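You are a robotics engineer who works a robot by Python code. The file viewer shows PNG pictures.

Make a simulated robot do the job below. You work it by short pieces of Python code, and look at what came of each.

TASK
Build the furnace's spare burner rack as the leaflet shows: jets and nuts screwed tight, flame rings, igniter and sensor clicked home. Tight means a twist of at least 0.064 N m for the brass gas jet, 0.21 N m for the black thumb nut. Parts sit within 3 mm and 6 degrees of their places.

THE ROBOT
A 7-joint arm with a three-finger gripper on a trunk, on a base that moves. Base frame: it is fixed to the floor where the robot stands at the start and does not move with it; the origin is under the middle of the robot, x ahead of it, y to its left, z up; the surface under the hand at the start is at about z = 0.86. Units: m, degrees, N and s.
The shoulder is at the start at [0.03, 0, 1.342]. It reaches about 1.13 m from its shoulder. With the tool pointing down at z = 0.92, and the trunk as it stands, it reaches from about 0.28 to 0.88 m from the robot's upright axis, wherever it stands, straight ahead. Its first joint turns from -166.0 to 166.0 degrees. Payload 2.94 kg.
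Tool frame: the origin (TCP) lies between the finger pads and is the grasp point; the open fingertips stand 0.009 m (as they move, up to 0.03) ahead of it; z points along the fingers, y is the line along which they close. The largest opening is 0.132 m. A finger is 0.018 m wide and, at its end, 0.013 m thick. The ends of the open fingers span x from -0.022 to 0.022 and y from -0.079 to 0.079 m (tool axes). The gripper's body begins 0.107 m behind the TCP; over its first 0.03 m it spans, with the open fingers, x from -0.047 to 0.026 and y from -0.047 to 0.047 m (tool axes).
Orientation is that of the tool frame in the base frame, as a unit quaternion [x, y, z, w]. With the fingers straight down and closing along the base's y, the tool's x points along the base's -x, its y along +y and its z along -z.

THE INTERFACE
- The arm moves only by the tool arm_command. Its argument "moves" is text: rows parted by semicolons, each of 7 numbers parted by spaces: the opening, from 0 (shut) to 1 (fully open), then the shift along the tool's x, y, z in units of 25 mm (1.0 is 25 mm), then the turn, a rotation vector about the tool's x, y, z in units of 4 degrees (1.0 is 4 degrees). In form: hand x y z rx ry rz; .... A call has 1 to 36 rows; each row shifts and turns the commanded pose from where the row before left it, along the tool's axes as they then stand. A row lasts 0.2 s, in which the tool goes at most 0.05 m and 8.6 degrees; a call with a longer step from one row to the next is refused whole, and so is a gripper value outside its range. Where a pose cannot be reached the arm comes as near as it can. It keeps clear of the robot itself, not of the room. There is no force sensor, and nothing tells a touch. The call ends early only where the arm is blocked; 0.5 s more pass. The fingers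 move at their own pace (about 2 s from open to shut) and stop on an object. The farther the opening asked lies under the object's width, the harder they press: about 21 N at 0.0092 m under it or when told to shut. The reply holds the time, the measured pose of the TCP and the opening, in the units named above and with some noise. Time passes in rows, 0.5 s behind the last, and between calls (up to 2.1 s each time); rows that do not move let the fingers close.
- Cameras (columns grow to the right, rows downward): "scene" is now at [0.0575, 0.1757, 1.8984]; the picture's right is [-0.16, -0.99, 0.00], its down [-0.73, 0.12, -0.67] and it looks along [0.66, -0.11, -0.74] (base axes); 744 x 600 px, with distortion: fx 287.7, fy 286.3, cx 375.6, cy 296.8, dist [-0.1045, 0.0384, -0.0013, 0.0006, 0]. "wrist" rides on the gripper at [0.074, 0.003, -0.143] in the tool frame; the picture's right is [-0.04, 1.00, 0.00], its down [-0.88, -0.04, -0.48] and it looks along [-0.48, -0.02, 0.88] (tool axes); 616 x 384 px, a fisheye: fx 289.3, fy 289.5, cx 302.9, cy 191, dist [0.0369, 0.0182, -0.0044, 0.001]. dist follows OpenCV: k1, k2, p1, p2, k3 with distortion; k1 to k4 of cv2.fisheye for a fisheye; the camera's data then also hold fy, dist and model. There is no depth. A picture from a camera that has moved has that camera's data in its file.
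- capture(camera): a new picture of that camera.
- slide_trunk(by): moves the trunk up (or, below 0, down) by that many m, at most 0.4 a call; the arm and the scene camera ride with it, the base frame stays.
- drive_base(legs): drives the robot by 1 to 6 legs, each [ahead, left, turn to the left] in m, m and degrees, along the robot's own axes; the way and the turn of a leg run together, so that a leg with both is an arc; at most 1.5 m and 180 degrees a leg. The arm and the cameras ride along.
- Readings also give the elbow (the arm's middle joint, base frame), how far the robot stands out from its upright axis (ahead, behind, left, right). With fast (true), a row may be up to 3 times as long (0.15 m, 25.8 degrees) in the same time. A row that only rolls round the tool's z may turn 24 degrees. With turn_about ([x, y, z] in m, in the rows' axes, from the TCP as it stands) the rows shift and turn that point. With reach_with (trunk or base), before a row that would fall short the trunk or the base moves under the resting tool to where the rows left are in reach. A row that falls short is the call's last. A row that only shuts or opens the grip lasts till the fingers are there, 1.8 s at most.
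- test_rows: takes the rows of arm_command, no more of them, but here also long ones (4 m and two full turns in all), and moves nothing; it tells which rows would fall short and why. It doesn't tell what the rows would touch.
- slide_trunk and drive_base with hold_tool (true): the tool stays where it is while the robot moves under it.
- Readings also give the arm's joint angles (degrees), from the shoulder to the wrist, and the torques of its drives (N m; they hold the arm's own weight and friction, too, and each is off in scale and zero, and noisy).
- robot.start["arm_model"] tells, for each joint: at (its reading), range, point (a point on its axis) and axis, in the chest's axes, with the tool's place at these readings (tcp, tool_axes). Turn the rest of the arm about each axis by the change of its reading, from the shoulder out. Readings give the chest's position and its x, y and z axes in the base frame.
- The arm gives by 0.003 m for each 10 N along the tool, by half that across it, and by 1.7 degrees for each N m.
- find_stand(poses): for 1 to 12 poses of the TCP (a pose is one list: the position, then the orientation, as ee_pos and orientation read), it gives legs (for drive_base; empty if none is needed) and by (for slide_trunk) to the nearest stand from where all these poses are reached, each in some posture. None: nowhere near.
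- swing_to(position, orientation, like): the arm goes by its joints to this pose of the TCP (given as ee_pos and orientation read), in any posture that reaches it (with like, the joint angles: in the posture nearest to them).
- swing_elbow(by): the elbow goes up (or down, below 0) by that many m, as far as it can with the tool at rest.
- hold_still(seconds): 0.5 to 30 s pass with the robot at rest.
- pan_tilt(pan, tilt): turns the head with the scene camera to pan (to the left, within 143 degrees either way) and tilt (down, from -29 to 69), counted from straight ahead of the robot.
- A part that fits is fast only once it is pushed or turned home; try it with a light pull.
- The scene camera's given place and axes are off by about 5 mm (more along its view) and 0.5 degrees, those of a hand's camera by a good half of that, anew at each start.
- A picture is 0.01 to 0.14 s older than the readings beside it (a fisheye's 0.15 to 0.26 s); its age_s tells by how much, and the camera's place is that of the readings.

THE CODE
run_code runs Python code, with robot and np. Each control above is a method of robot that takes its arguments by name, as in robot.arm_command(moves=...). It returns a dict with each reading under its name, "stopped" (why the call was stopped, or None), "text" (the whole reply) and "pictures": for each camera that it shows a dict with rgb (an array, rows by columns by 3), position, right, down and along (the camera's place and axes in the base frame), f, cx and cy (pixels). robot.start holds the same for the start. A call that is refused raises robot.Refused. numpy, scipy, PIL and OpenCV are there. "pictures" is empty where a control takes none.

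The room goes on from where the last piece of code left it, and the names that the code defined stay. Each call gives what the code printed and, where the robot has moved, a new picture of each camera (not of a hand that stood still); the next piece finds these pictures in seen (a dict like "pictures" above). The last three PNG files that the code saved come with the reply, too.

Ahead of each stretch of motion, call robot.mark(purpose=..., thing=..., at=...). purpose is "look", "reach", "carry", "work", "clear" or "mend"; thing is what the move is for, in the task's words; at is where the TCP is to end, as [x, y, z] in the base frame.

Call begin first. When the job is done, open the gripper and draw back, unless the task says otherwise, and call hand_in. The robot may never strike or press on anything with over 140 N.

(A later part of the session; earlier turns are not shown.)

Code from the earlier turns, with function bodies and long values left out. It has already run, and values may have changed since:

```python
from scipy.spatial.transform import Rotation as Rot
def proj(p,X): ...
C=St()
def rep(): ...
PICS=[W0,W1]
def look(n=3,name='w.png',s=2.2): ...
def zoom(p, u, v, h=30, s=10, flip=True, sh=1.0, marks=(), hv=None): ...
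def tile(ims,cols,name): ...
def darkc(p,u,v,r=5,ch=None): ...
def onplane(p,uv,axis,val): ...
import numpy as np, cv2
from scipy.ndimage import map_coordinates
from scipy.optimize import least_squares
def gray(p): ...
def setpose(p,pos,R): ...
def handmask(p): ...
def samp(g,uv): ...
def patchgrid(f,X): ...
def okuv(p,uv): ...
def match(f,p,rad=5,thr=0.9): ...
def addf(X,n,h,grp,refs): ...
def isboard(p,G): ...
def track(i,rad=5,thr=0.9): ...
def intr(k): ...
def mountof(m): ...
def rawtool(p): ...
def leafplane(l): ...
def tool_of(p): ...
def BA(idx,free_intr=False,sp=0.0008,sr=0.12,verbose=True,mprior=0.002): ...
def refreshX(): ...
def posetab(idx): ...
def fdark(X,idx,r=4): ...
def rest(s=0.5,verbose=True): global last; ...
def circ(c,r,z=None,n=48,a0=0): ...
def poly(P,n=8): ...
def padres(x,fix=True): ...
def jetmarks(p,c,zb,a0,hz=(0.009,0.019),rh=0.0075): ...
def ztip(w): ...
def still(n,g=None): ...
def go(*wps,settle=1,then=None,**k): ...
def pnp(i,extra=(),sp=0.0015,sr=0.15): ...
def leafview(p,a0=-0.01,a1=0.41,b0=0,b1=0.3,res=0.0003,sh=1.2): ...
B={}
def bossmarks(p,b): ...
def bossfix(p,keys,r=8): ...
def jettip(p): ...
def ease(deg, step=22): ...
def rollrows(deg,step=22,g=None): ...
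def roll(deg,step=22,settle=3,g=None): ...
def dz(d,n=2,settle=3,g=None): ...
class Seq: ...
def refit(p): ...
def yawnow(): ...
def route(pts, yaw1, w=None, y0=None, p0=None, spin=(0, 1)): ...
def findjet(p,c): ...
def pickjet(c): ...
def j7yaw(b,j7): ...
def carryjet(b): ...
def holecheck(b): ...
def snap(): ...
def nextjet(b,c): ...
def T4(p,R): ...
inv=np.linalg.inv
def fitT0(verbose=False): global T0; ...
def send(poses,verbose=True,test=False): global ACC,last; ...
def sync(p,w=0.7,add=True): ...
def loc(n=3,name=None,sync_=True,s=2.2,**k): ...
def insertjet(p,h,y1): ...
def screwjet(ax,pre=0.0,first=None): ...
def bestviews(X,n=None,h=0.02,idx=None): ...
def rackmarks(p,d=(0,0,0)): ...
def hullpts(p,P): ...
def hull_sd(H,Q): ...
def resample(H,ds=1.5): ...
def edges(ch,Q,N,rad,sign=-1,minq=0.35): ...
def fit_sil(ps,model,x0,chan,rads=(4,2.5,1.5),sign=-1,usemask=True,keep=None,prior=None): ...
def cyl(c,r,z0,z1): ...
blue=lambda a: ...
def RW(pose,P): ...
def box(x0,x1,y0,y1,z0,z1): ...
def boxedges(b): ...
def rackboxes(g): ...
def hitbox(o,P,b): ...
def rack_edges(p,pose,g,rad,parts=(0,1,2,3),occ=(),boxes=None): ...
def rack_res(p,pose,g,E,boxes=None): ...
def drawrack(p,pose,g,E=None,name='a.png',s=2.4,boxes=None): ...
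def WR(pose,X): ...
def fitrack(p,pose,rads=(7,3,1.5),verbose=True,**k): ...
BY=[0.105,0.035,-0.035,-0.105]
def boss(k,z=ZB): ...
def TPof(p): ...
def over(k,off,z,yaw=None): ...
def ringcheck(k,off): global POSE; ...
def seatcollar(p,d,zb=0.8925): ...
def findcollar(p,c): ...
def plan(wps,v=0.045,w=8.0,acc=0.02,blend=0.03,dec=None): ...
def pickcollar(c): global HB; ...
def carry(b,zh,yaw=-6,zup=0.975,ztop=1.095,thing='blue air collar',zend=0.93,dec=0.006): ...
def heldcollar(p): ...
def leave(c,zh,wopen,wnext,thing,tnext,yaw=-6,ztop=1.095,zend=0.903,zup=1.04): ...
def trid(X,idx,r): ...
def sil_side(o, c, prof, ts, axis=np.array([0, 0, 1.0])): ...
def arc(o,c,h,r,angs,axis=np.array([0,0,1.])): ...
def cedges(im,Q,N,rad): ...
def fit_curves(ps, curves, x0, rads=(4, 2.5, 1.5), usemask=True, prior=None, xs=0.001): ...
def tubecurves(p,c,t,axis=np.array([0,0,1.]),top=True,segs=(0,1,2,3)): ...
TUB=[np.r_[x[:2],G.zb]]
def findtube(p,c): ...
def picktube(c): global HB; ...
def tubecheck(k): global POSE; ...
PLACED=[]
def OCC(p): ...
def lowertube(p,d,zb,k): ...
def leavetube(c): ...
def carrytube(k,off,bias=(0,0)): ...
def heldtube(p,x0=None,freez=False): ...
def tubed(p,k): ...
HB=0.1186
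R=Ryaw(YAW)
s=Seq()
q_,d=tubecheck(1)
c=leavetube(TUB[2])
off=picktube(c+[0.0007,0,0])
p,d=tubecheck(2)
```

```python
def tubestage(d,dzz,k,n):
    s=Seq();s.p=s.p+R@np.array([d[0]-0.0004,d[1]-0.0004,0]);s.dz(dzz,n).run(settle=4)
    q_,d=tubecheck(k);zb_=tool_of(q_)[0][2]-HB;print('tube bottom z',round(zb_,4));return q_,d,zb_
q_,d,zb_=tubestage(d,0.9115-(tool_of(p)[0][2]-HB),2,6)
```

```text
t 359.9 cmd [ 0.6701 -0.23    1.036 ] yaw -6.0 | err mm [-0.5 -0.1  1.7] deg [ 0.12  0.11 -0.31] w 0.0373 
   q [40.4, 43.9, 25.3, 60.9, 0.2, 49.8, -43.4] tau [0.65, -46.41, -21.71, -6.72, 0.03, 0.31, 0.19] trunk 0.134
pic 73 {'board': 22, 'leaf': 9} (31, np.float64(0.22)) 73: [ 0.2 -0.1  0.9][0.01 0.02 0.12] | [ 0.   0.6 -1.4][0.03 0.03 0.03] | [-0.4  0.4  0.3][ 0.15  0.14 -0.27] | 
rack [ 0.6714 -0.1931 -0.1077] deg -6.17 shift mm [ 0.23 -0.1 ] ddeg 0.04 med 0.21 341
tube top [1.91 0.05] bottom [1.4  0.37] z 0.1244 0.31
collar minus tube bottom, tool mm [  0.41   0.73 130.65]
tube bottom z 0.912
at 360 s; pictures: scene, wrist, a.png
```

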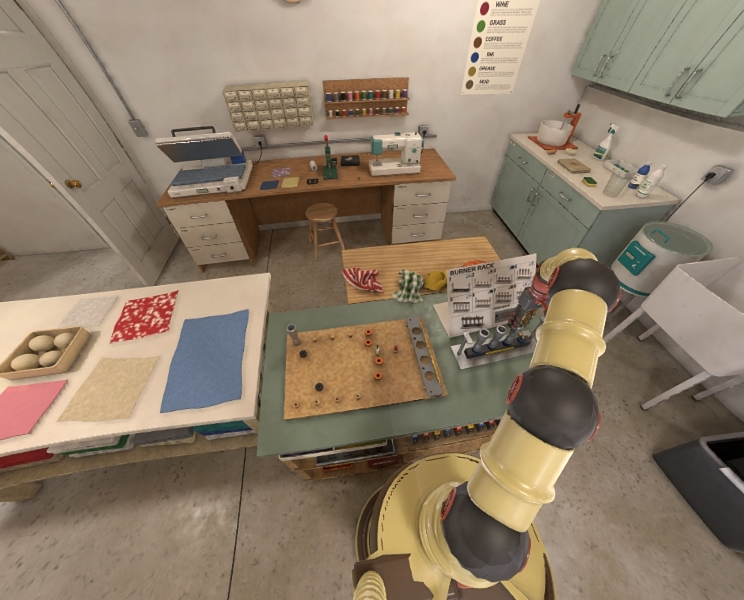

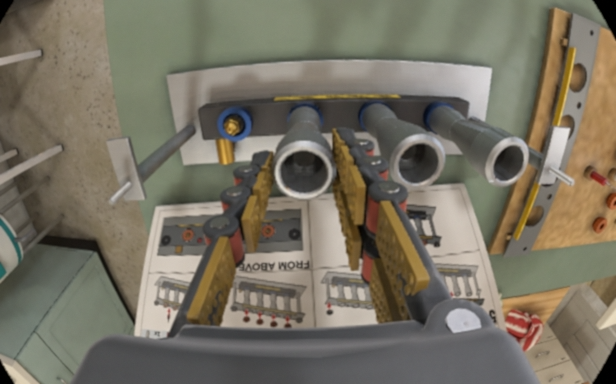

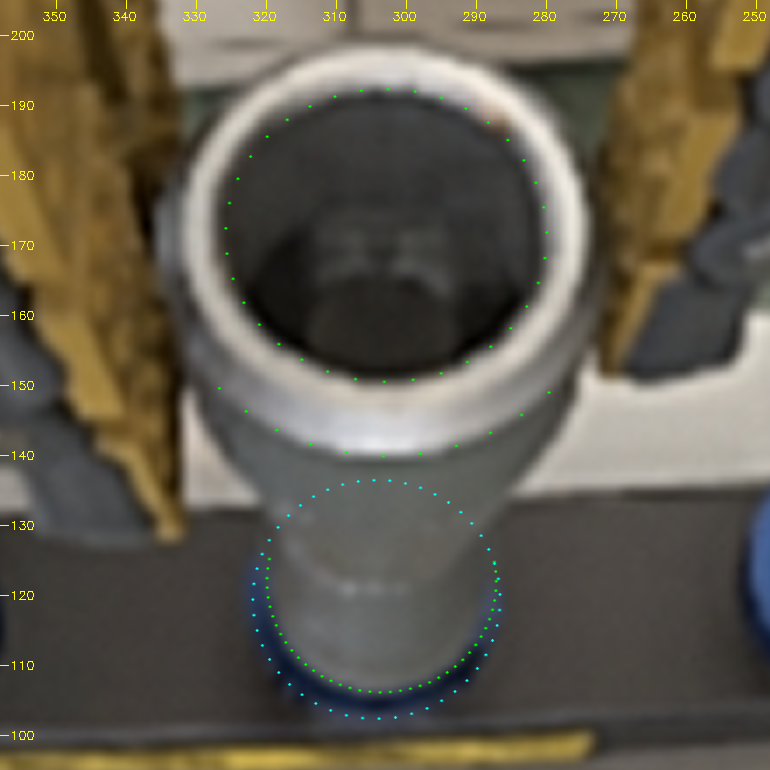

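```python
q_,d,zb_=tubestage(d+[0.0001,0.0001,0],0.9043-zb_,2,4)
```

```text
t 361.6 cmd [ 0.67   -0.2295  1.0283] yaw -6.0 | err mm [-0.6  1.1  2.1] deg [ 0.12  0.11 -0.31] w 0.0373 
   q [40.4, 44.4, 25.4, 60.7, 0.2, 49.4, -43.4] tau [1.16, -42.57, -19.72, -4.8, -0.02, 0.24, 0.11] trunk 0.134
pic 74 {'board': 22, 'leaf': 8} (30, np.float64(0.21)) 74: [1.  0.5 0.6][0.01 0.03 0.14] | [-0.5  0.   0.2][-0.02 -0.01 -0.  ] | [-1.1  1.1  2.3][ 0.1   0.1  -0.31] | 
rack [ 0.6712 -0.1933 -0.1083] deg -6.21 shift mm [-0.22 -0.2 ] ddeg -0.04 med 0.25 326
tube top [1.92 0.14] bottom [0.9  0.45] z 0.1244 0.22
collar minus tube bottom, tool mm [  0.4   -0.51 124.93]
tube bottom z 0.9062
at 362 s; pictures: scene, wrist, a.png
```

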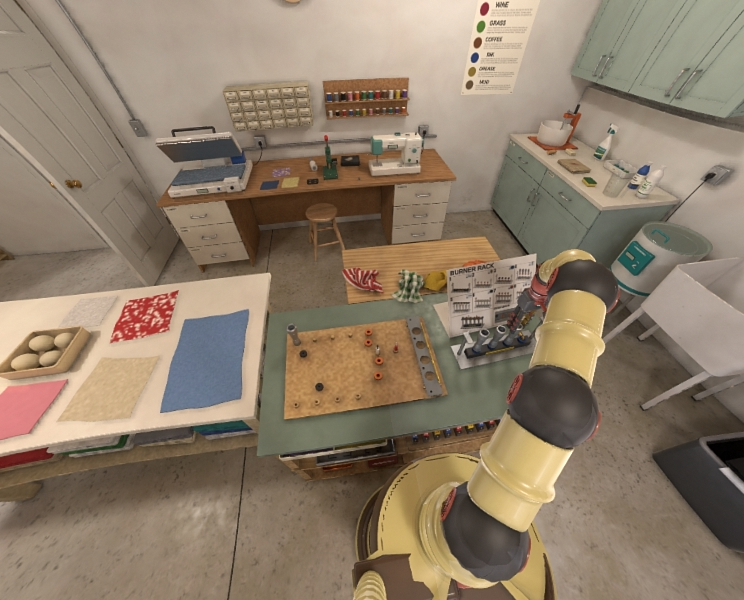

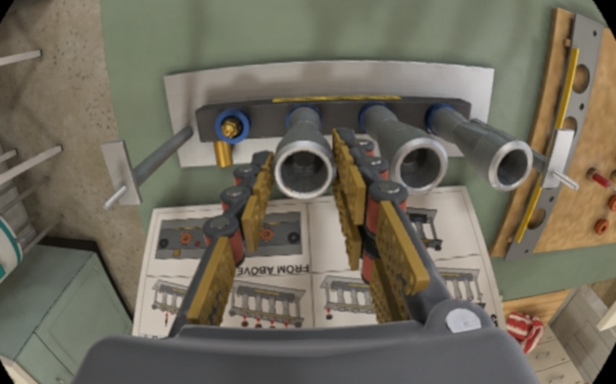

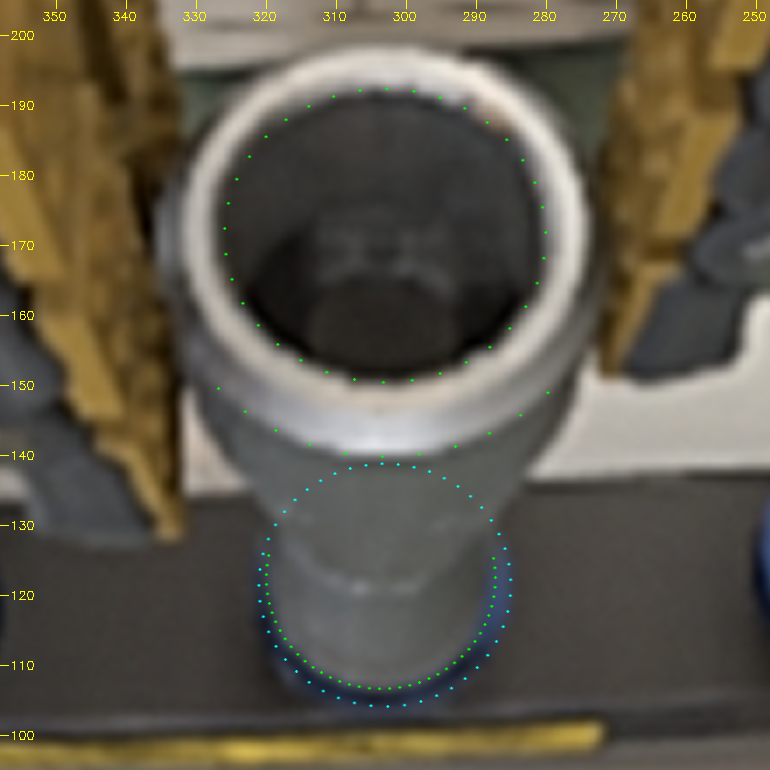

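```python
PLACED.append(2)
sync(q_,0.0,add=False)
c=leavetube(TUB[3])
```

```text
tool [ 0.6689 -0.2284  1.0306] resid mm [-1.1  1.1  2.3] deg [ 0.1   0.1  -0.31]
t 370.1 cmd [0.9604 0.5913 1.05  ] yaw -9.5 | err mm [-0.4 -0.6  1.1] deg [ 0.23 -0.02 -0.02] w 0.0555 
   q [-28.4, 58.0, 15.7, 44.3, 0.2, 61.5, 28.6] tau [0.27, -51.06, -21.82, -6.89, 0.18, 0.17, 0.21] trunk 0.134
pic 75 {'board': 23} (23, np.float64(0.22)) 75: [-0.6  0.1  1.2][0.03 0.1  0.06] | [ 0.7 -0.1 -0.8][-0.15  0.1  -0.04] | [ 0.3 -0.6  0.3][ 0.08  0.09 -0.06] | 
  tool [0.9607 0.5906 1.0503] resid mm [ 0.3 -0.6  0.3] deg [ 0.07  0.08 -0.05]
tube [0.9605 0.5912 0.8698] 0.18 shift [ 0.1 -0.1  0. ]
at 370 s; pictures: scene, wrist, a.png
```

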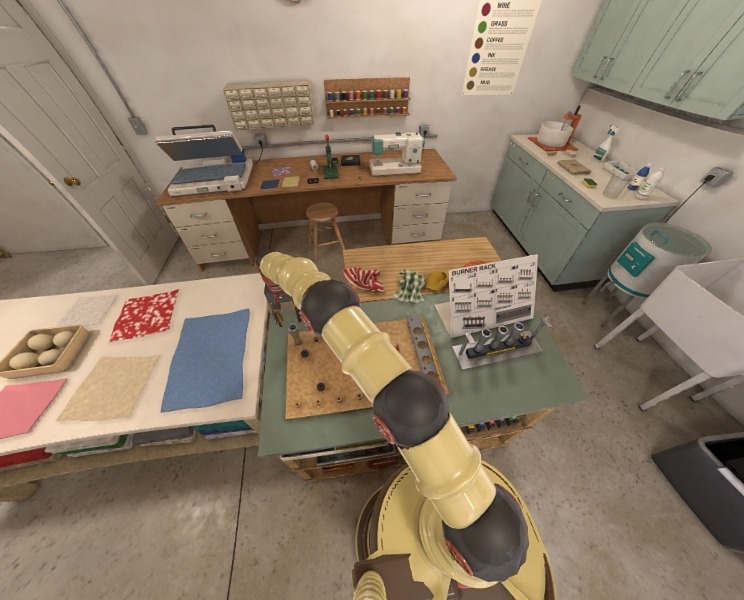

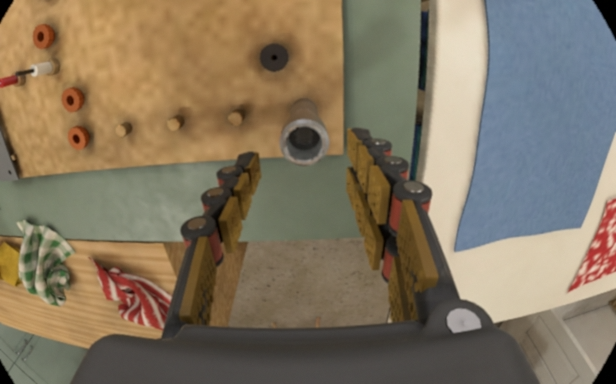

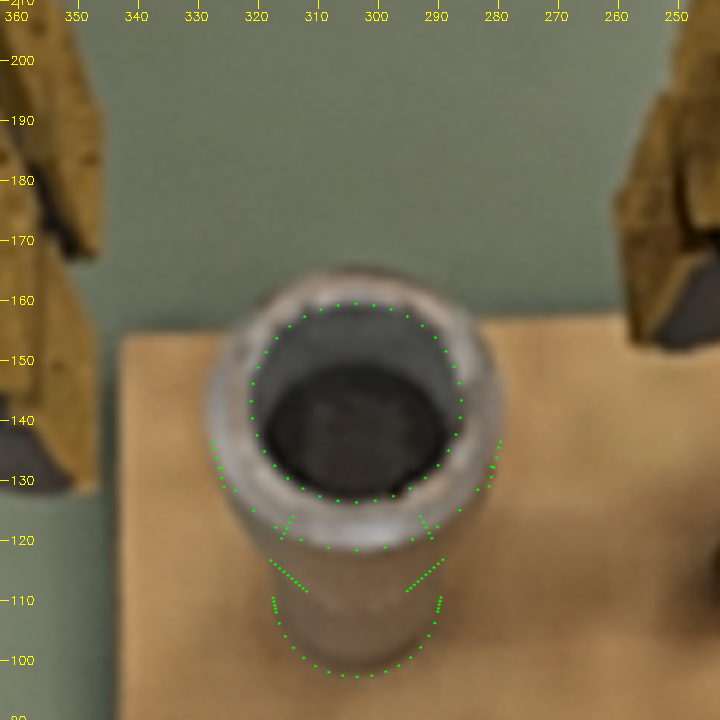

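```python
off=picktube(c)
sync(PICS[-1],0.0)
carrytube(3,off,(-0.0007,0.001))
p,d=tubecheck(3)
```

```text
t 372.5 cmd [0.9605 0.5912 0.994 ] yaw -9.5 | err mm [-2.4  0.  -0.1] deg [-0.1   0.24 -0.02] w 0.0372 
   q [-28.5, 62.4, 16.5, 42.5, 0.2, 58.3, 28.7] tau [0.87, -51.12, -23.03, -7.12, 0.01, 0.3, 0.13] trunk 0.134
pic 76 {'board': 19} (19, np.float64(0.21)) 76: [ 0.3 -1.3  0.8][ 0.03  0.12 -0.06] | [ 1.2 -0.6 -0.9][ 0.04  0.07 -0.06] | [-1.3 -0.6 -1. ][-0.06  0.31 -0.08] | 
HB 0.12321987197977624
tube top [-1.47  0.24] bottom [-2.18  1.04] z 0.1232 0.18
  tool [0.9593 0.5906 0.993 ] resid mm [-1.1 -0.9 -0.7] deg [-0.06  0.3  -0.08]
t 381.0 cmd [ 0.6583 -0.2995  1.0487] yaw -6.0 | err mm [-1.7 -1.4  0.5] deg [ 0.01  0.11 -0.42] w 0.0372 
   q [44.4, 51.0, 20.4, 52.0, -0.1, 56.3, -47.3] tau [0.04, -49.96, -23.16, -6.11, -0.03, 0.23, 0.19] trunk 0.134
pic 77 {'board': 10, 'leaf': 14} (24, np.float64(0.11)) 77: [-0.4  1.9  1.4][-0.02  0.    0.15] | [-0.6  2.  -0.5][-0.17  0.02  0.15] | [-2.2  0.6 -0. ][-0.17  0.14 -0.27] | 
rack [ 0.6714 -0.1928 -0.1091] deg -6.25 shift mm [0.23 0.5 ] ddeg -0.04 med 0.21 303
tube top [-1.39  0.18] bottom [-1.63  0.53] z 0.1232 0.27
collar minus tube bottom, tool mm [ -2.43   2.08 142.96]
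at 381 s; pictures: scene, wrist, a.png
```

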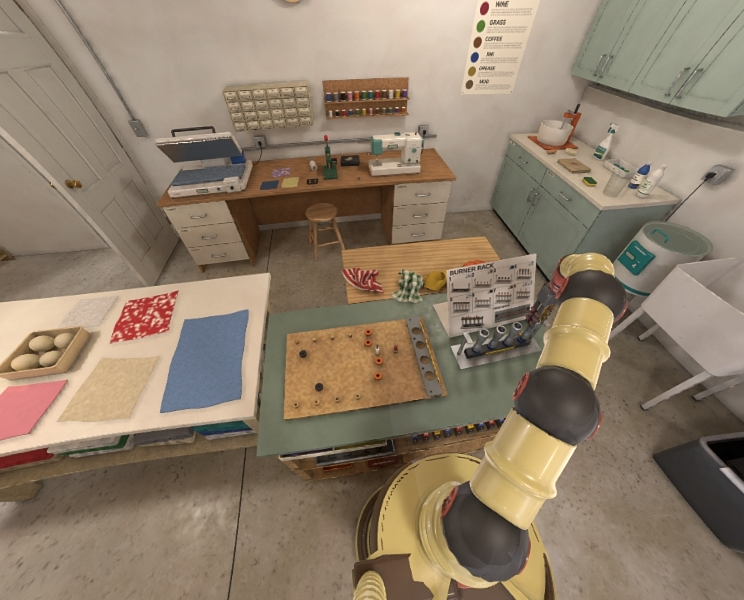

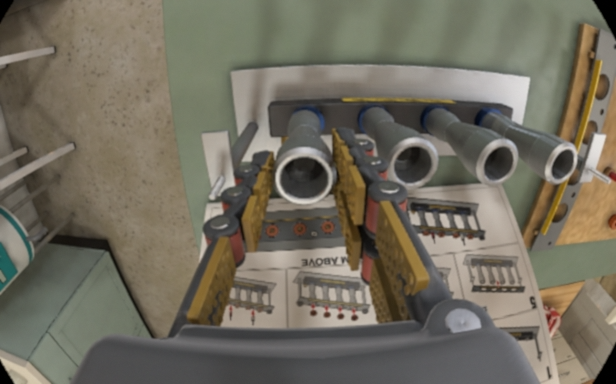

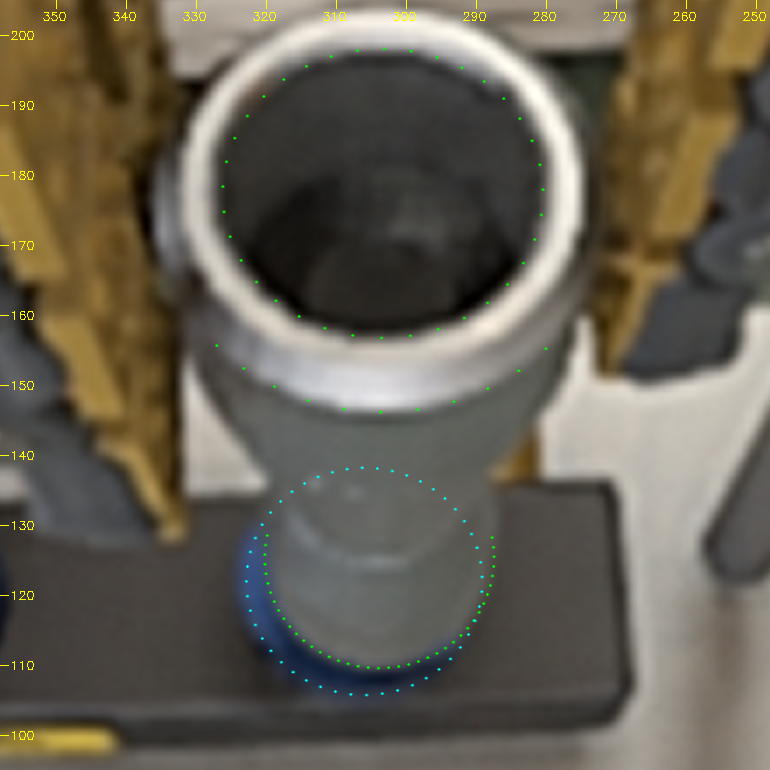

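```python
q_,d,zb_=tubestage(d,0.917-(tool_of(p)[0][2]-HB),3,4)
```

```text
t 382.7 cmd [ 0.6613 -0.2981  1.0403] yaw -6.0 | err mm [-1.8 -0.9  0.4] deg [-0.11  0.01 -0.3 ] w 0.0372 
   q [44.2, 51.7, 20.5, 51.7, -0.1, 55.8, -47.0] tau [0.93, -50.75, -22.23, -6.69, 0.16, 0.28, 0.18] trunk 0.134
pic 78 {'board': 11, 'leaf': 15} (26, np.float64(0.14)) 78: [-0.7  1.8  0.8][-0.02  0.02  0.15] | [-0.1  1.4 -1.4][-0.02  0.18  0.04] | [-1.8  0.5 -0.9][-0.13  0.19 -0.26] | 
rack [ 0.6715 -0.1928 -0.109 ] deg -6.24 shift mm [ 0.07 -0.01] ddeg 0.01 med 0.23 302
tube top [-1.39  0.12] bottom [-1.46  0.16] z 0.1232 0.32
collar minus tube bottom, tool mm [  0.45   0.66 133.63]
tube bottom z 0.9161
at 383 s; pictures: scene, wrist, a.png
```

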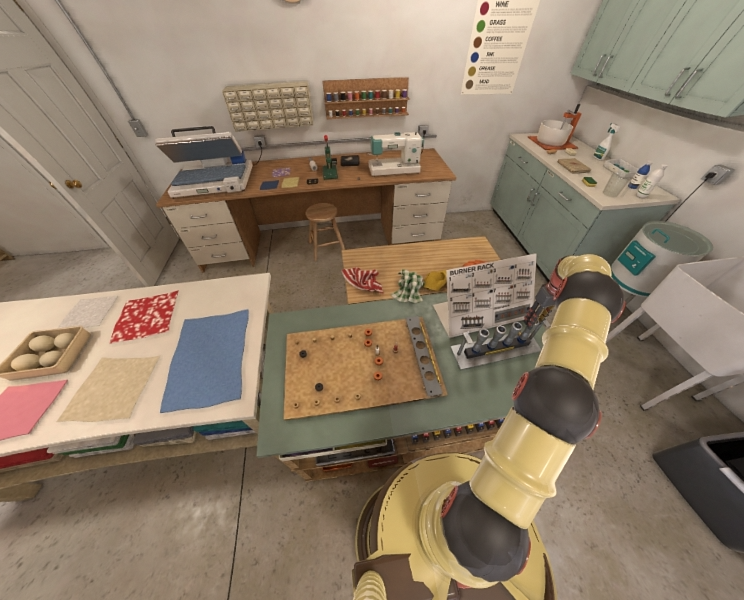

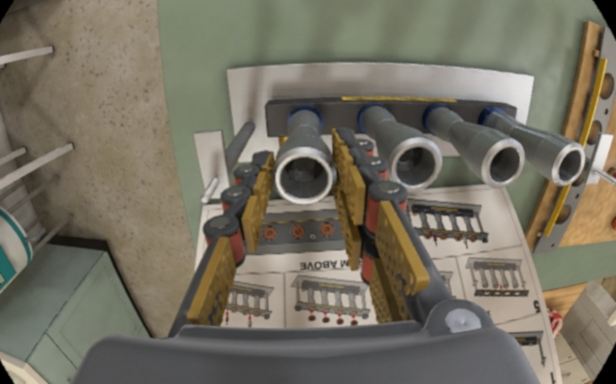

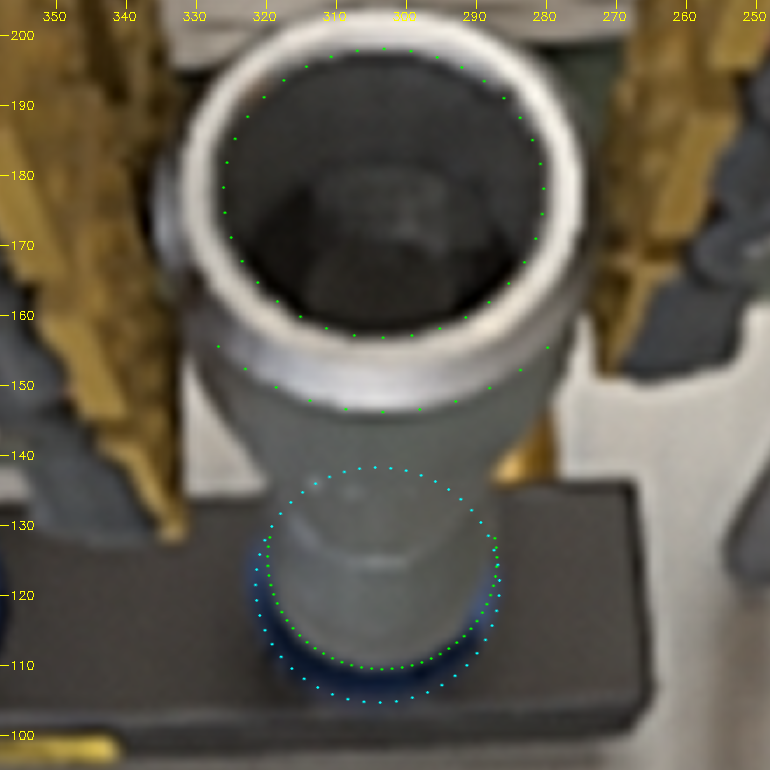

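```python
q_,d,zb_=tubestage(np.array([0.0004,0.0004,0]),0.9048-zb_,3,6)
```

```text
t 384.8 cmd [ 0.6613 -0.2981  1.0289] yaw -6.0 | err mm [-1.9 -0.3  0.1] deg [-0.11  0.12 -0.42] w 0.0372 
   q [44.1, 52.4, 20.7, 51.5, -0.1, 55.1, -47.0] tau [0.44, -49.56, -21.3, -6.38, 0.22, 0.11, 0.11] trunk 0.134
pic 79 {'board': 9, 'leaf': 13} (22, np.float64(0.12)) 79: [0.9 0.5 1.3][ 0.09 -0.    0.13] | [-0.5  1.4  0.6][-0.04  0.08  0.11] | [-2.3  1.2  0.7][-0.15  0.2  -0.31] | 
rack [ 0.6712 -0.1929 -0.1099] deg -6.30 shift mm [-0.25 -0.1 ] ddeg -0.05 med 0.23 275
tube top [-1.36  0.18] bottom [-1.78  0.15] z 0.1232 0.33
collar minus tube bottom, tool mm [ 5.4000e-01 -2.0000e-02  1.2393e+02]
tube bottom z 0.9064
at 385 s; pictures: scene, wrist, a.png
```

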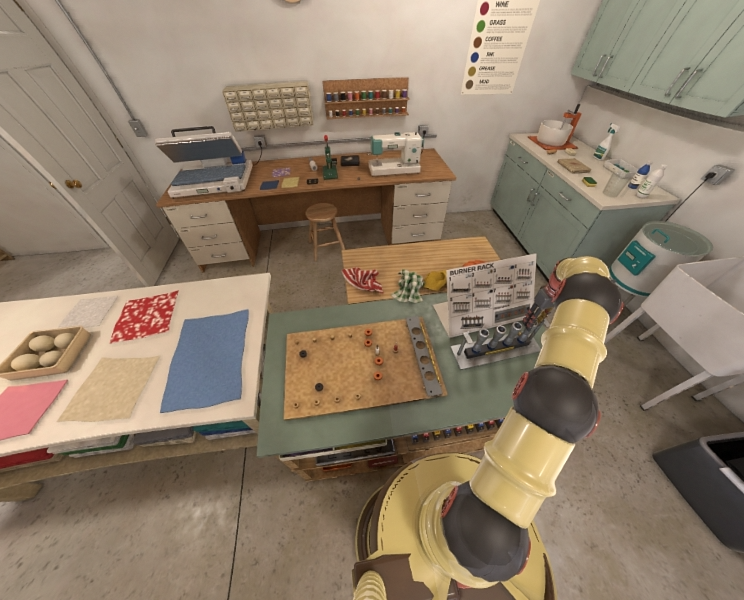

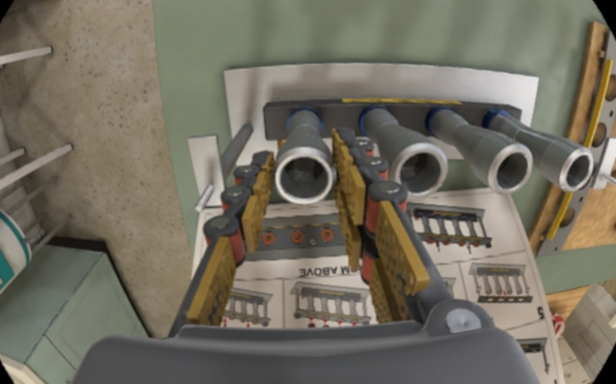

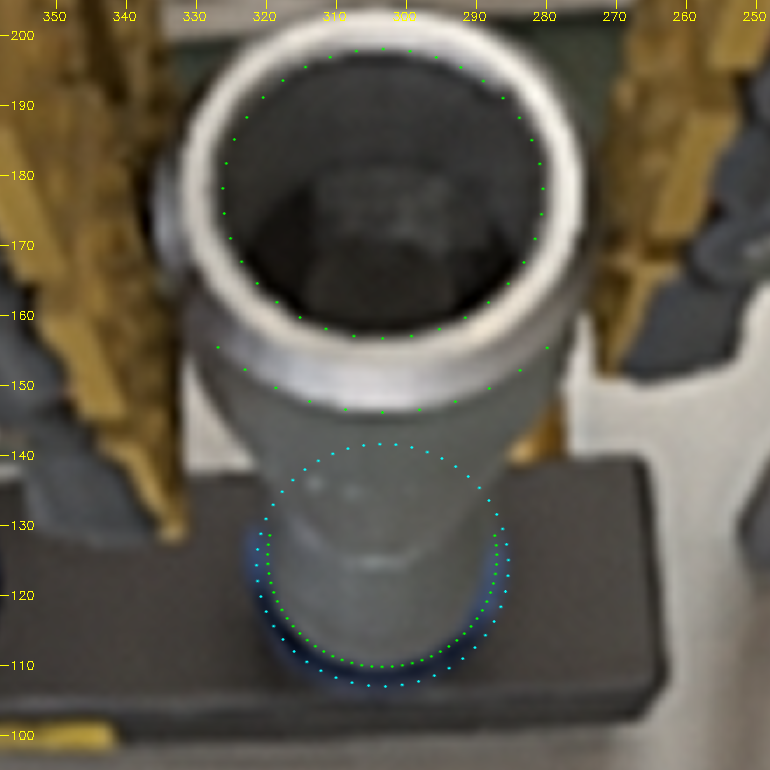

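```python
import inspect
for i in [2,10,36,37,41,52]:
    p=PICS[i];print(i,p['rgb'].shape,np.round(p['position'],3),np.round(p['along'],2))
ims=[]
for i in [2,10,36,37,41,52]:
    p=PICS[i];a=p['rgb']
    ims.append(cv2.resize(a,None,fx=1.5,fy=1.5,interpolation=cv2.INTER_CUBIC))
tile(ims,2,'a.png')
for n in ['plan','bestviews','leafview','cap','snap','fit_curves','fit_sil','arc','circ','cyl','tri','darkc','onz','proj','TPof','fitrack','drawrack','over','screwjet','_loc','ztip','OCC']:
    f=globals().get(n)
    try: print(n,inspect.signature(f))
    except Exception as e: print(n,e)
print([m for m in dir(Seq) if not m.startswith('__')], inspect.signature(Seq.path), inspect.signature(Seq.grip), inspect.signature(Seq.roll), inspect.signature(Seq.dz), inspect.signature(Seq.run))
```

```text
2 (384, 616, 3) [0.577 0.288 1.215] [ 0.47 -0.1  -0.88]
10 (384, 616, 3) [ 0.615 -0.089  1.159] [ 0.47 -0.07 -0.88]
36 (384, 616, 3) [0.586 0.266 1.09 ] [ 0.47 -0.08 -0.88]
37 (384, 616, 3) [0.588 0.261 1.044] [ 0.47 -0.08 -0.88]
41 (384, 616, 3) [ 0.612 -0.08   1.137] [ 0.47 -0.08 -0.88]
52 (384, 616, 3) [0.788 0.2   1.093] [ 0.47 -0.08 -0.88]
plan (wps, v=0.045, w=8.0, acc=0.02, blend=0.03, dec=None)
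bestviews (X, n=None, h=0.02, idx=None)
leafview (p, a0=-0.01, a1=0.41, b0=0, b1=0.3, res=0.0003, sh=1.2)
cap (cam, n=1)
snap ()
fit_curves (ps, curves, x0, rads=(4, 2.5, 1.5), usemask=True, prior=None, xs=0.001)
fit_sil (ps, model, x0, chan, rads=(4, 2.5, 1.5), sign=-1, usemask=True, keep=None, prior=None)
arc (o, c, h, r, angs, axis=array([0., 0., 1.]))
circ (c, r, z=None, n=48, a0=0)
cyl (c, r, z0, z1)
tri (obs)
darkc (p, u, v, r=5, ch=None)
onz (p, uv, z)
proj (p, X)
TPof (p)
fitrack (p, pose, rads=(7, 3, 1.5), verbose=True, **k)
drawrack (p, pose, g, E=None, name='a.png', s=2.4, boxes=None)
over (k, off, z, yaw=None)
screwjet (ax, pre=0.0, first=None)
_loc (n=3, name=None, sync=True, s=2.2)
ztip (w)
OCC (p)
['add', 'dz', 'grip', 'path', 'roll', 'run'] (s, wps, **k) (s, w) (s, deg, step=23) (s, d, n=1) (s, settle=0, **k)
at 385 s; pictures: a.png
```

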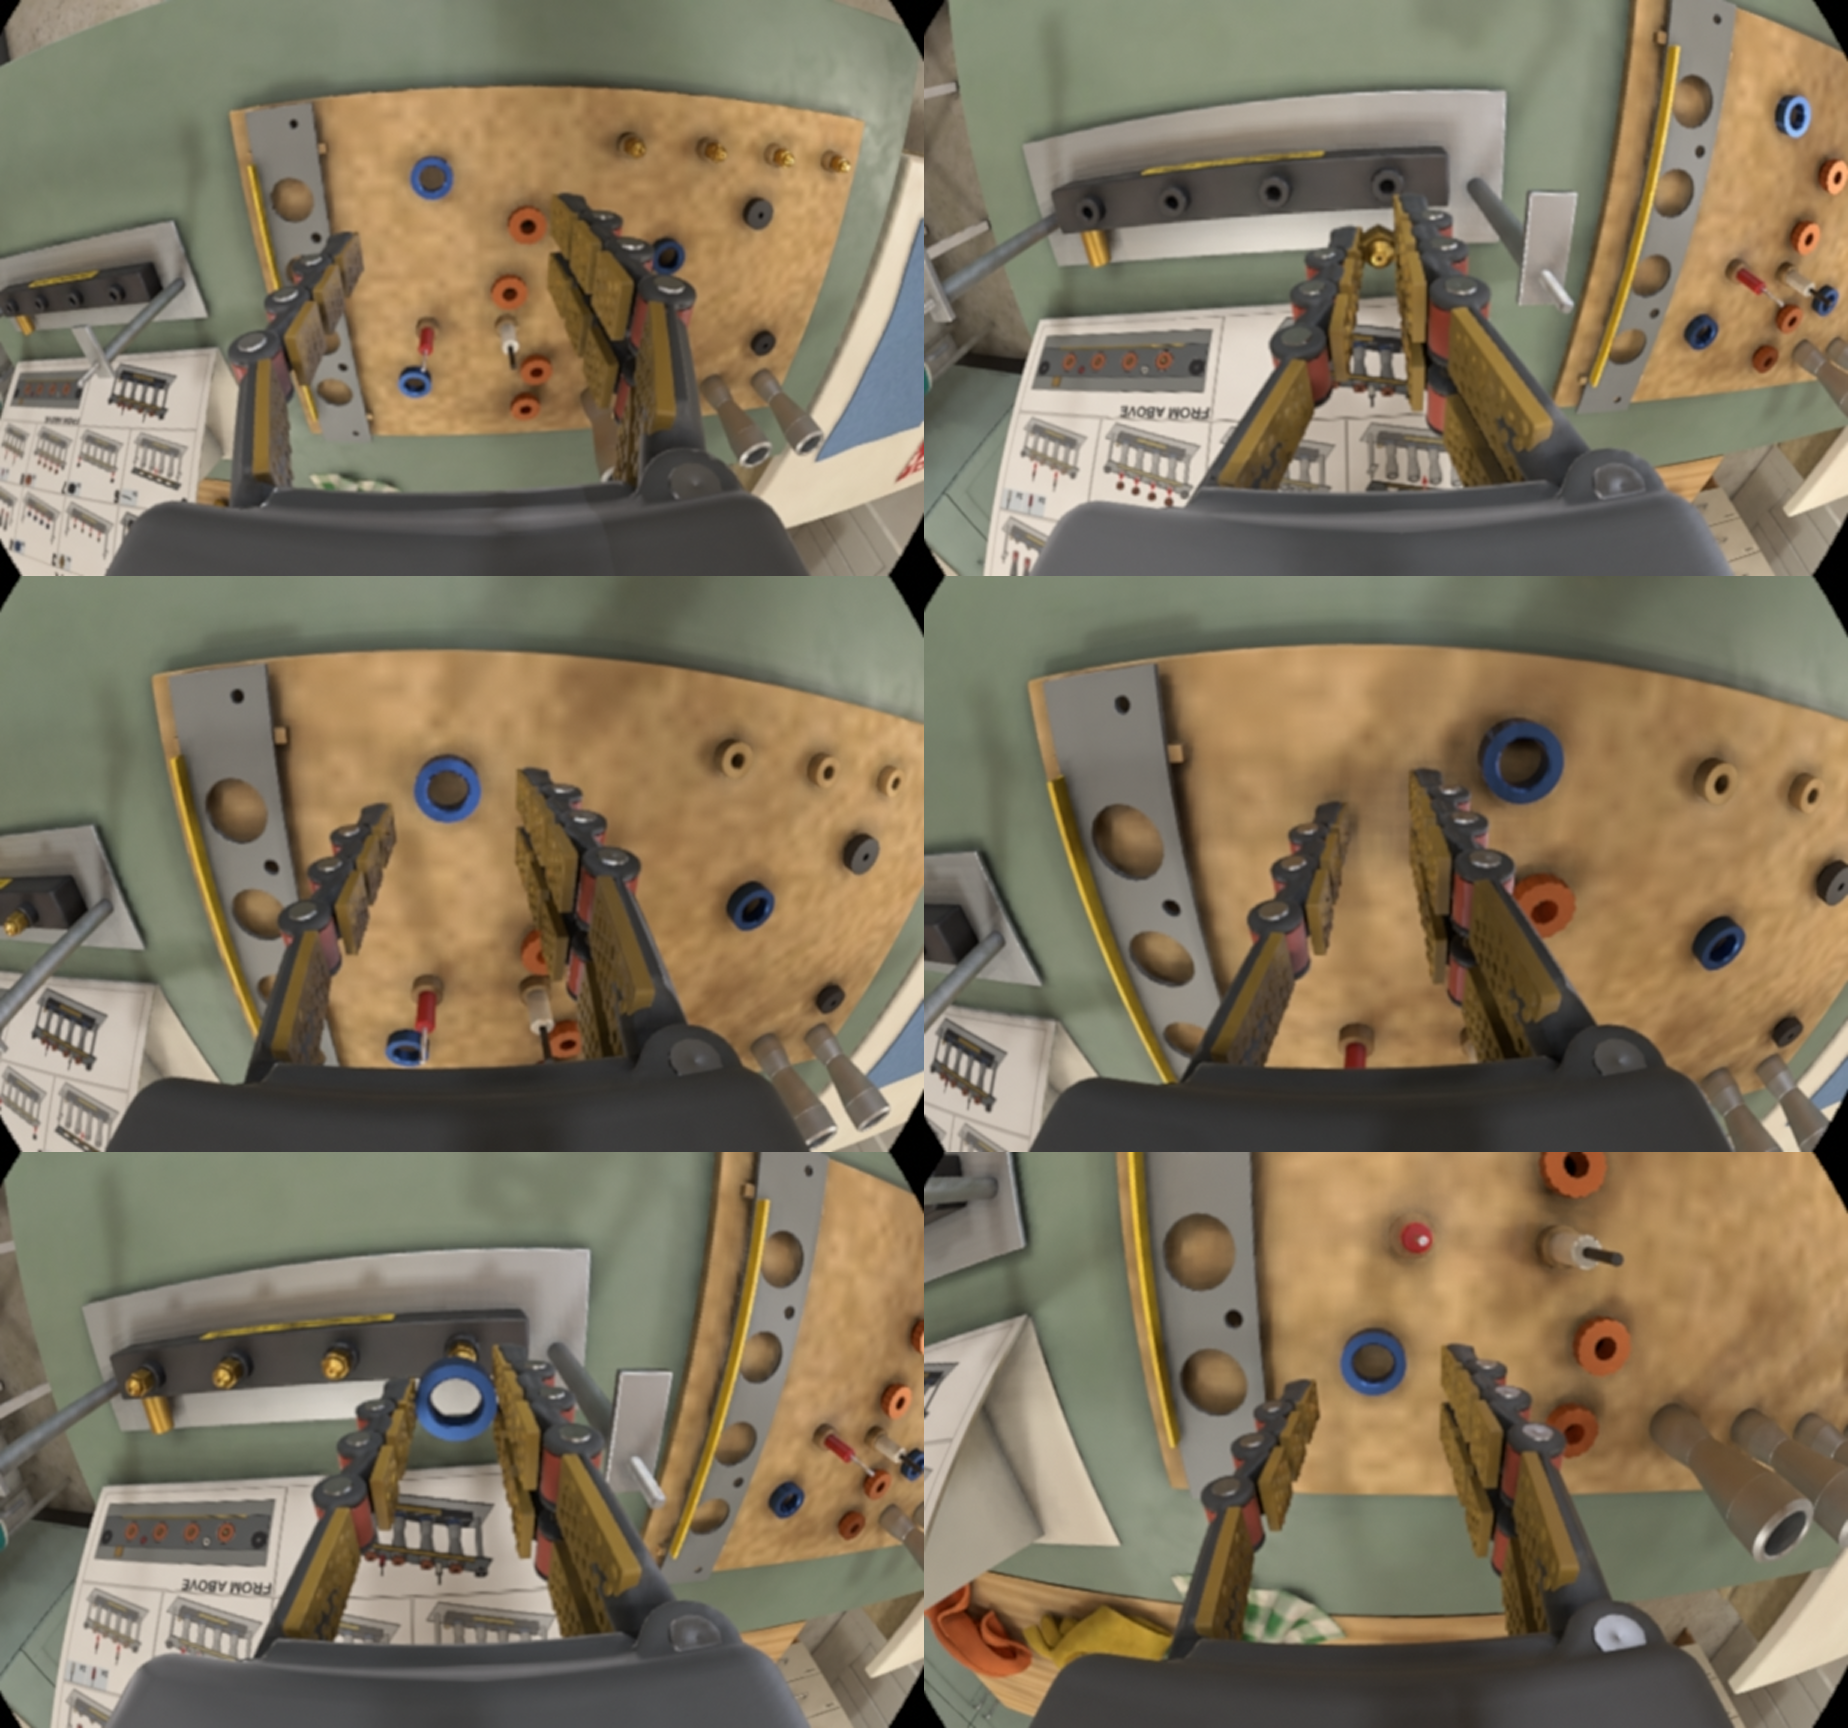

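```python
def ortho(p,o,ang,a0,a1,b0,b1,z,res=0.0003,sh=1.0):
    # plan view on plane z: columns along axis a (heading ang), rows along -b
    ca,sa=np.cos(np.radians(ang)),np.sin(np.radians(ang))
    A,Bb=np.meshgrid(np.arange(a0,a1,res),np.arange(b1,b0,-res))
    X=np.stack([o[0]+A*ca-Bb*sa,o[1]+A*sa+Bb*ca,np.full_like(A,z)],-1).reshape(-1,3)
    uv=proj(p,X).reshape(A.shape+(2,)).astype(np.float32)
    src=p['f32'] if 'f32' in p else p['rgb'].astype(np.float32)
    if sh: src=src+sh*(src-cv2.GaussianBlur(src,(0,0),1.2))
    a=np.clip(cv2.remap(src,uv[...,0],uv[...,1],cv2.INTER_CUBIC),0,255).astype(np.uint8).copy()
    for k in range(int(np.ceil(a0*100)),int(a1*100)+1):
        x=int(round((k/100-a0)/res));cv2.line(a,(x,0),(x,8),(0,255,255),1)
        if k%2==0: cv2.putText(a,str(k*10),(x-12,20),0,.35,(0,255,255),1)
    for k in range(int(np.ceil(b0*100)),int(b1*100)+1):
        y=int(round((b1-k/100)/res));cv2.line(a,(0,y),(8,y),(0,255,255),1);cv2.putText(a,str(k*10),(10,y+4),0,.35,(0,255,255),1)
    return a
pc=0.5*(np.array(B['ph_near'][:2])+np.array(B['ph_far'][:2]));d=np.array(B['ph_far'][:2])-np.array(B['ph_near'][:2]);pa=np.degrees(np.arctan2(d[1],d[0]));print(pc,pa,np.linalg.norm(d),B['ph_near'],B['ph_far'])
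ims=[ortho(PICS[i],pc,pa,-0.2,0.2,-0.05,0.045,0.882,res=0.00025) for i in [2,10,37,41,52]]
tile(ims,1,'a.png')
```

```text
[0.75185245 0.1270741 ] -9.504282424178244 0.3350771589126131 [0.58661363 0.15473829 0.88158679] [0.91709128 0.09940991 0.88220911]
at 385 s; pictures: a.png
```

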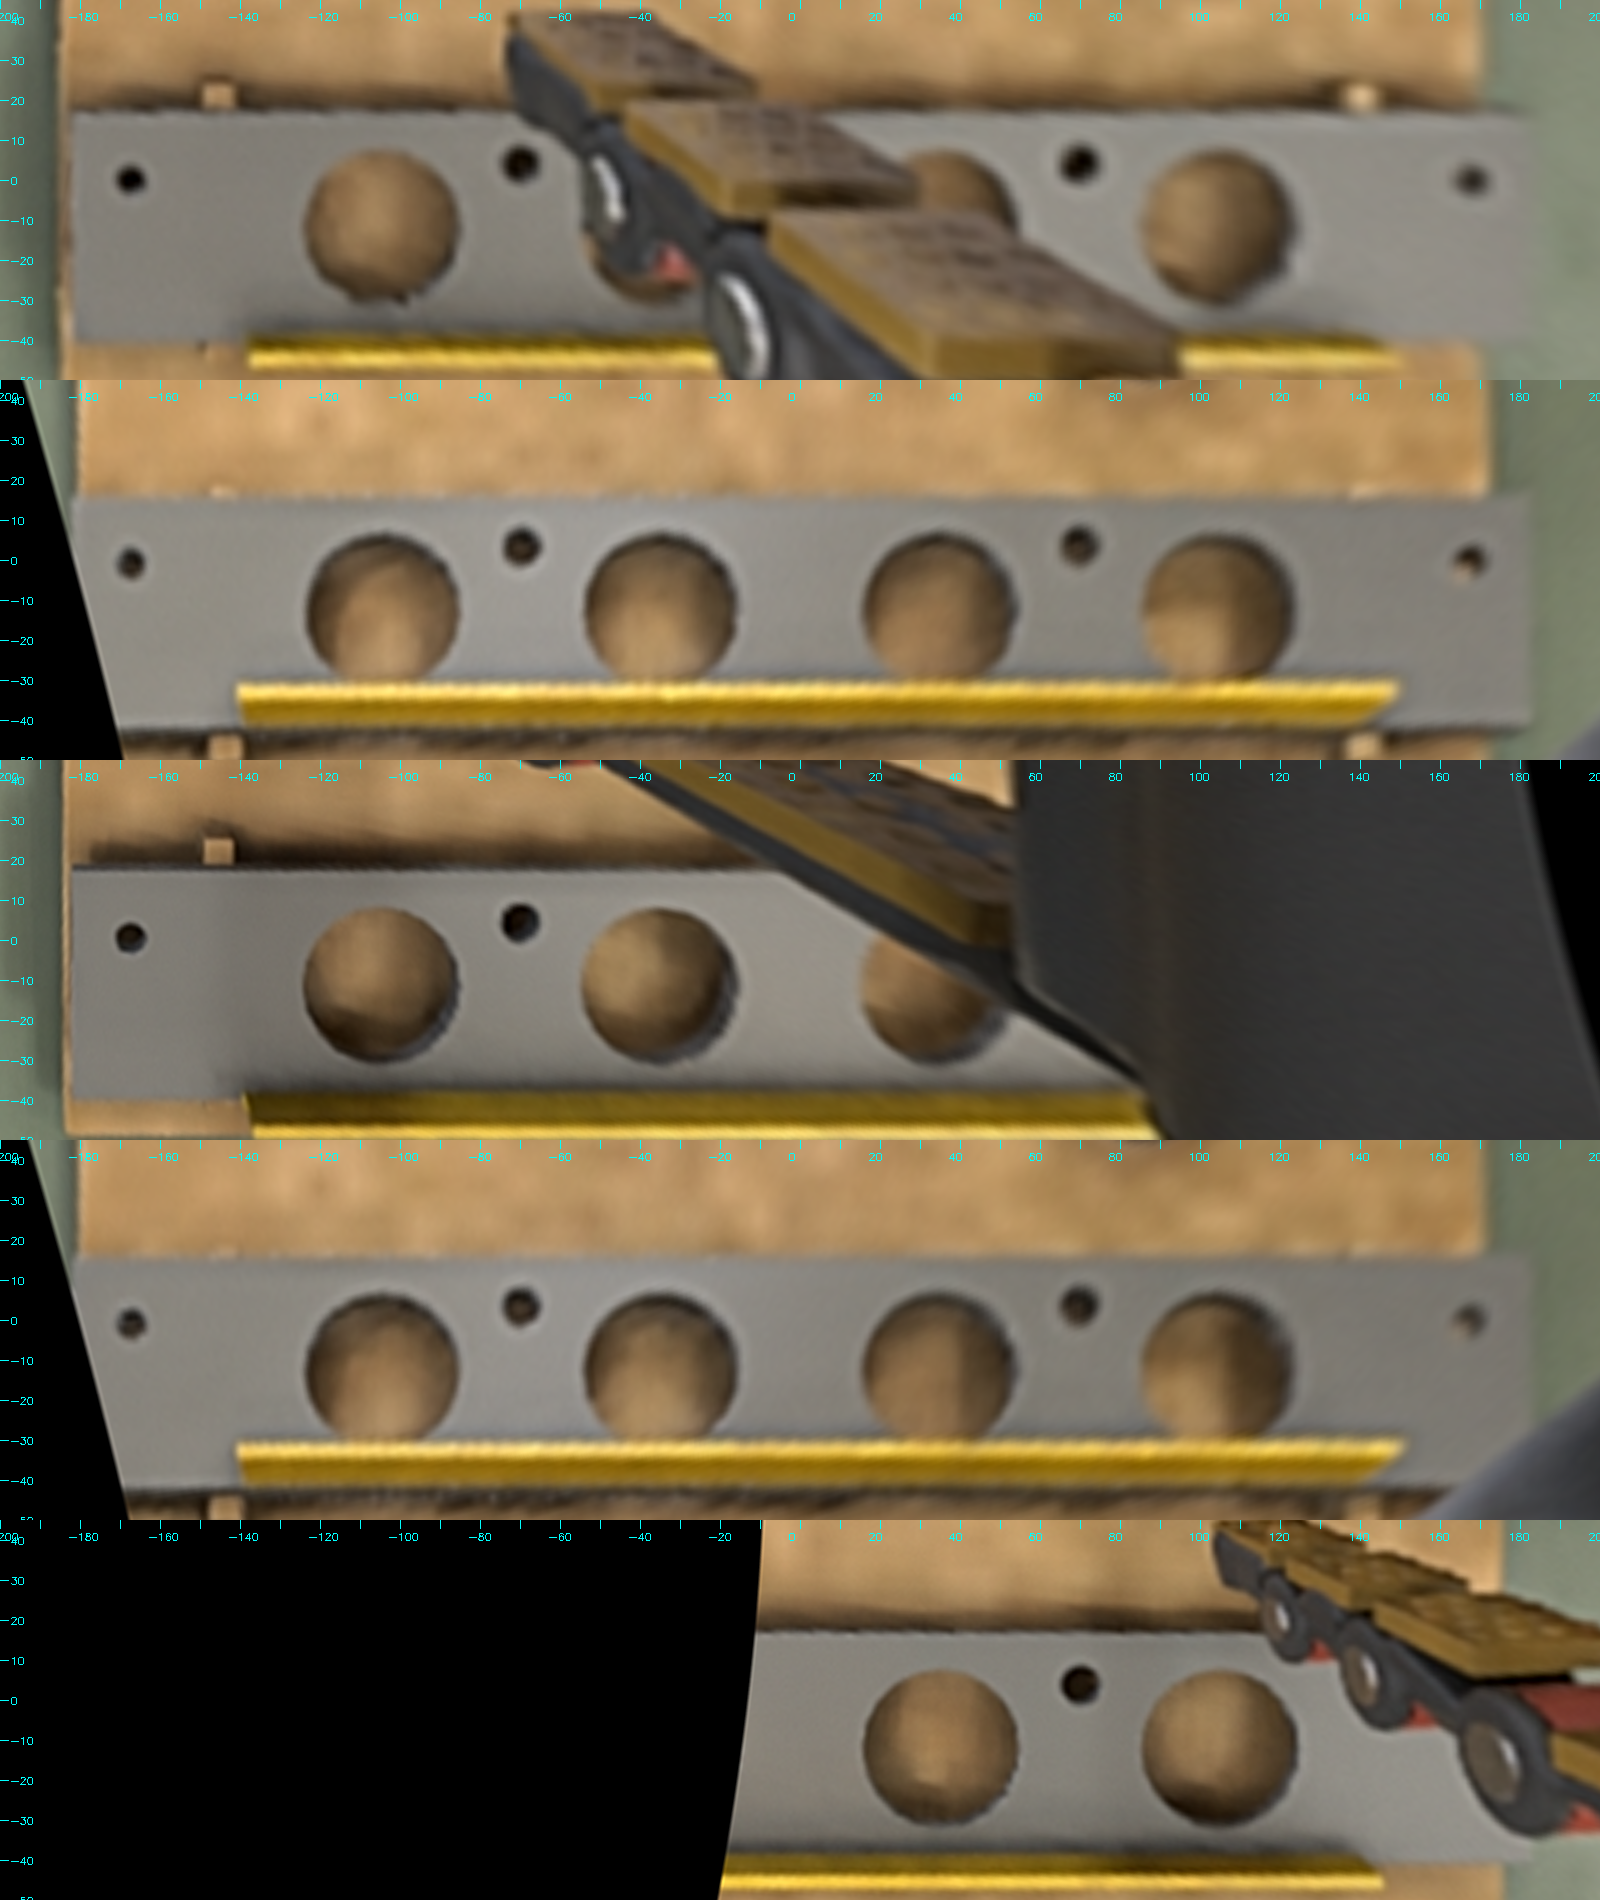

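```python
def chanim(p,ch):
    a=p['f32'] if 'f32' in p else p['rgb'].astype(np.float32)
    if ch=='g': return a.mean(2)
    if ch=='rb': return a[...,0]-a[...,2]
    if ch=='warm': return (a[...,0]-a[...,2])/(a.sum(2)+30)*300
    if ch=='red': return a[...,0]-0.5*(a[...,1]+a[...,2])
    if ch=='rg': return a[...,0]-a[...,1]
    if ch=='yel': return 0.5*(a[...,0]+a[...,1])-a[...,2]
def pmask(p):
    try: return handmask(p)
    except Exception as e: return None
def efind(p,items,rad,mask=None,thr=3.0):
    # items: (X, Xout, chan, sign): Xout is a point 0.3 mm to the 'outer' side, T a point along the curve; sign: +1 chan rises outward, -1 falls, 0 any
    out=[]
    H,W_=p['rgb'].shape[:2] if 'rgb' in p else p['f32'].shape[:2]
    cache={}
    for (X,Xt,Xo,ch,sg) in items:
        if ch not in cache: cache[ch]=cv2.GaussianBlur(chanim(p,ch),(0,0),0.5)
        im=cache[ch];u=proj(p,X);t=proj(p,Xt)-u;t/=np.linalg.norm(t,axis=1,keepdims=True)+1e-12
        n=np.c_[t[:,1],-t[:,0]];n*=np.sign(((proj(p,Xo)-u)*n).sum(1))[:,None]
        s=np.arange(-rad-1,rad+1.01,0.25);val=0
        for dt in (-0.7,0,0.7):
            Q=u[:,None]+s[None,:,None]*n[:,None]+dt*t[:,None]
            val=val+map_coordinates(im,[Q[...,1],Q[...,0]],order=3,mode='nearest',prefilter=True)/3
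        g=(val[:,4:]-val[:,:-4]);ss=s[2:-2];g=np.abs(g) if sg==0 else g*sg
        k=g.argmax(1);ok=(k>0)&(k<len(ss)-1)&(g.max(1)>thr)&(u[:,0]>3)&(u[:,0]<W_-4)&(u[:,1]>3)&(u[:,1]<H-4)
        kk=np.clip(k,1,len(ss)-2);ar=np.arange(len(k));a,b,c=g[ar,kk-1],g[ar,kk],g[ar,kk+1]
        d=ss[kk]+0.25*np.clip(0.5*(a-c)/(a-2*b+c-1e-9),-1,1)
        e=u+d[:,None]*n
        if mask is not None:
            ii=np.clip(np.round(u).astype(int),0,[W_-1,H-1]);ok&=mask[ii[:,1],ii[:,0]]>0
        out.append((e,n,ok))
    return out
def efit(ps,model,x0,rads=(3,2,1.2),masks=None,free=None,xs=1e-3,prior=None,verbose=True,thr=3.0):
    x=np.array(x0,float);free=list(range(len(x))) if free is None else list(free);masks=masks or [None]*len(ps)
    for rad in rads:
        xr=x.copy()
        E=[efind(p,model(x,p,xr),rad,m,thr) for p,m in zip(ps,masks)]
        def res(z):
            y=x.copy();y[free]=z;o=[]
            for p,Ep in zip(ps,E):
                for it,(e,n,ok) in zip(model(y,p,xr),Ep):
                    if ok.any(): o.append(((proj(p,it[0])-e)*n).sum(1)[ok])
            if prior: o.append(prior(y))
            return np.concatenate(o)
        s=least_squares(res,x[free],x_scale=xs,loss='soft_l1',f_scale=0.3);x[free]=s.x
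    if verbose: print('  fit med %.2f px n %d'%(np.median(np.abs(s.fun)),len(s.fun)))
    return x,E
def seg(a,b,out,ch,sg,n=30):
    a,b=np.array(a,float),np.array(b,float);X=a+np.linspace(0,1,n)[:,None]*(b-a);d=(b-a)/np.linalg.norm(b-a)
    return [X,X+3e-4*d,X+3e-4*np.array(out,float),ch,sg]
def ring(c,r,ang,ch,sg):
    ang=np.radians(np.array(ang,float));u=np.c_[np.cos(ang),np.sin(ang),0*ang];t=np.c_[-np.sin(ang),np.cos(ang),0*ang];X=np.array(c,float)+r*u
    return [X,X+3e-4*t,X+3e-4*u,ch,sg]
def xf(T,its): return [tuple([a@T[:3,:3].T+T[:3,3] for a in it[:3]]+list(it[3:])) for it in its]
def Tz(x,y,z,a): return T4(np.array([x,y,z]),Rot.from_euler('z',a).as_matrix())
m_=pmask(PICS[2]);print(None if m_ is None else (m_.shape,m_.dtype,m_[100,100],m_[370,300]))
# plate frame = rack-like frame: x from lip to back, y along the plate, origin on top face at the big holes' line
def plate_items(T,g,cam,ch='warm',sg=1):
    th,rb,xb,xfr,hl=g[:5];c=inv(T)@np.r_[cam,1];its=[]
    its.append(seg((xb,-.13,-th if c[0]>xb else 0),(xb,.13,-th if c[0]>xb else 0),(1,0,0),ch,sg,50))
    for s_ in (1,-1):
        zz=-th if c[0]<xfr else 0
        its.append(seg((xfr,s_*.155,zz),(xfr,s_*.168,zz),(-1,0,0),ch,sg,6))
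    for y in BY:
        a0=np.degrees(np.arctan2(c[1]-y,c[0]))
        its.append(ring((0,y,0),rb,a0+np.linspace(-65,65,16),ch,-sg))
        its.append(ring((0,y,-th),rb,a0+180+np.linspace(-55,55,14),ch,-sg))
    return its
def pmodel(x,p,xr):
    T=Tz(*x[:4]);Tr=Tz(*xr[:4]);cam=T@inv(Tr)@np.r_[p['position'],1]
    its=plate_items(T,x[4:],cam[:3])
    return xf(T,its)
ang0=np.radians(-9.5+90);c0=pc+0.012*np.array([np.sin(np.radians(-9.5)),-np.cos(np.radians(-9.5))])
x0=[c0[0],c0[1],0.8812,ang0,0.003,0.0195,0.0285,-0.0285,0.1825]
idx=[2,10,36,37,41,52,44,48,56]
mk=[pmask(PICS[i]) for i in idx]
```

```text
((384, 616), dtype('uint8'), np.uint8(1), np.uint8(0))
at 385 s; pictures: none, as the robot has not moved
```

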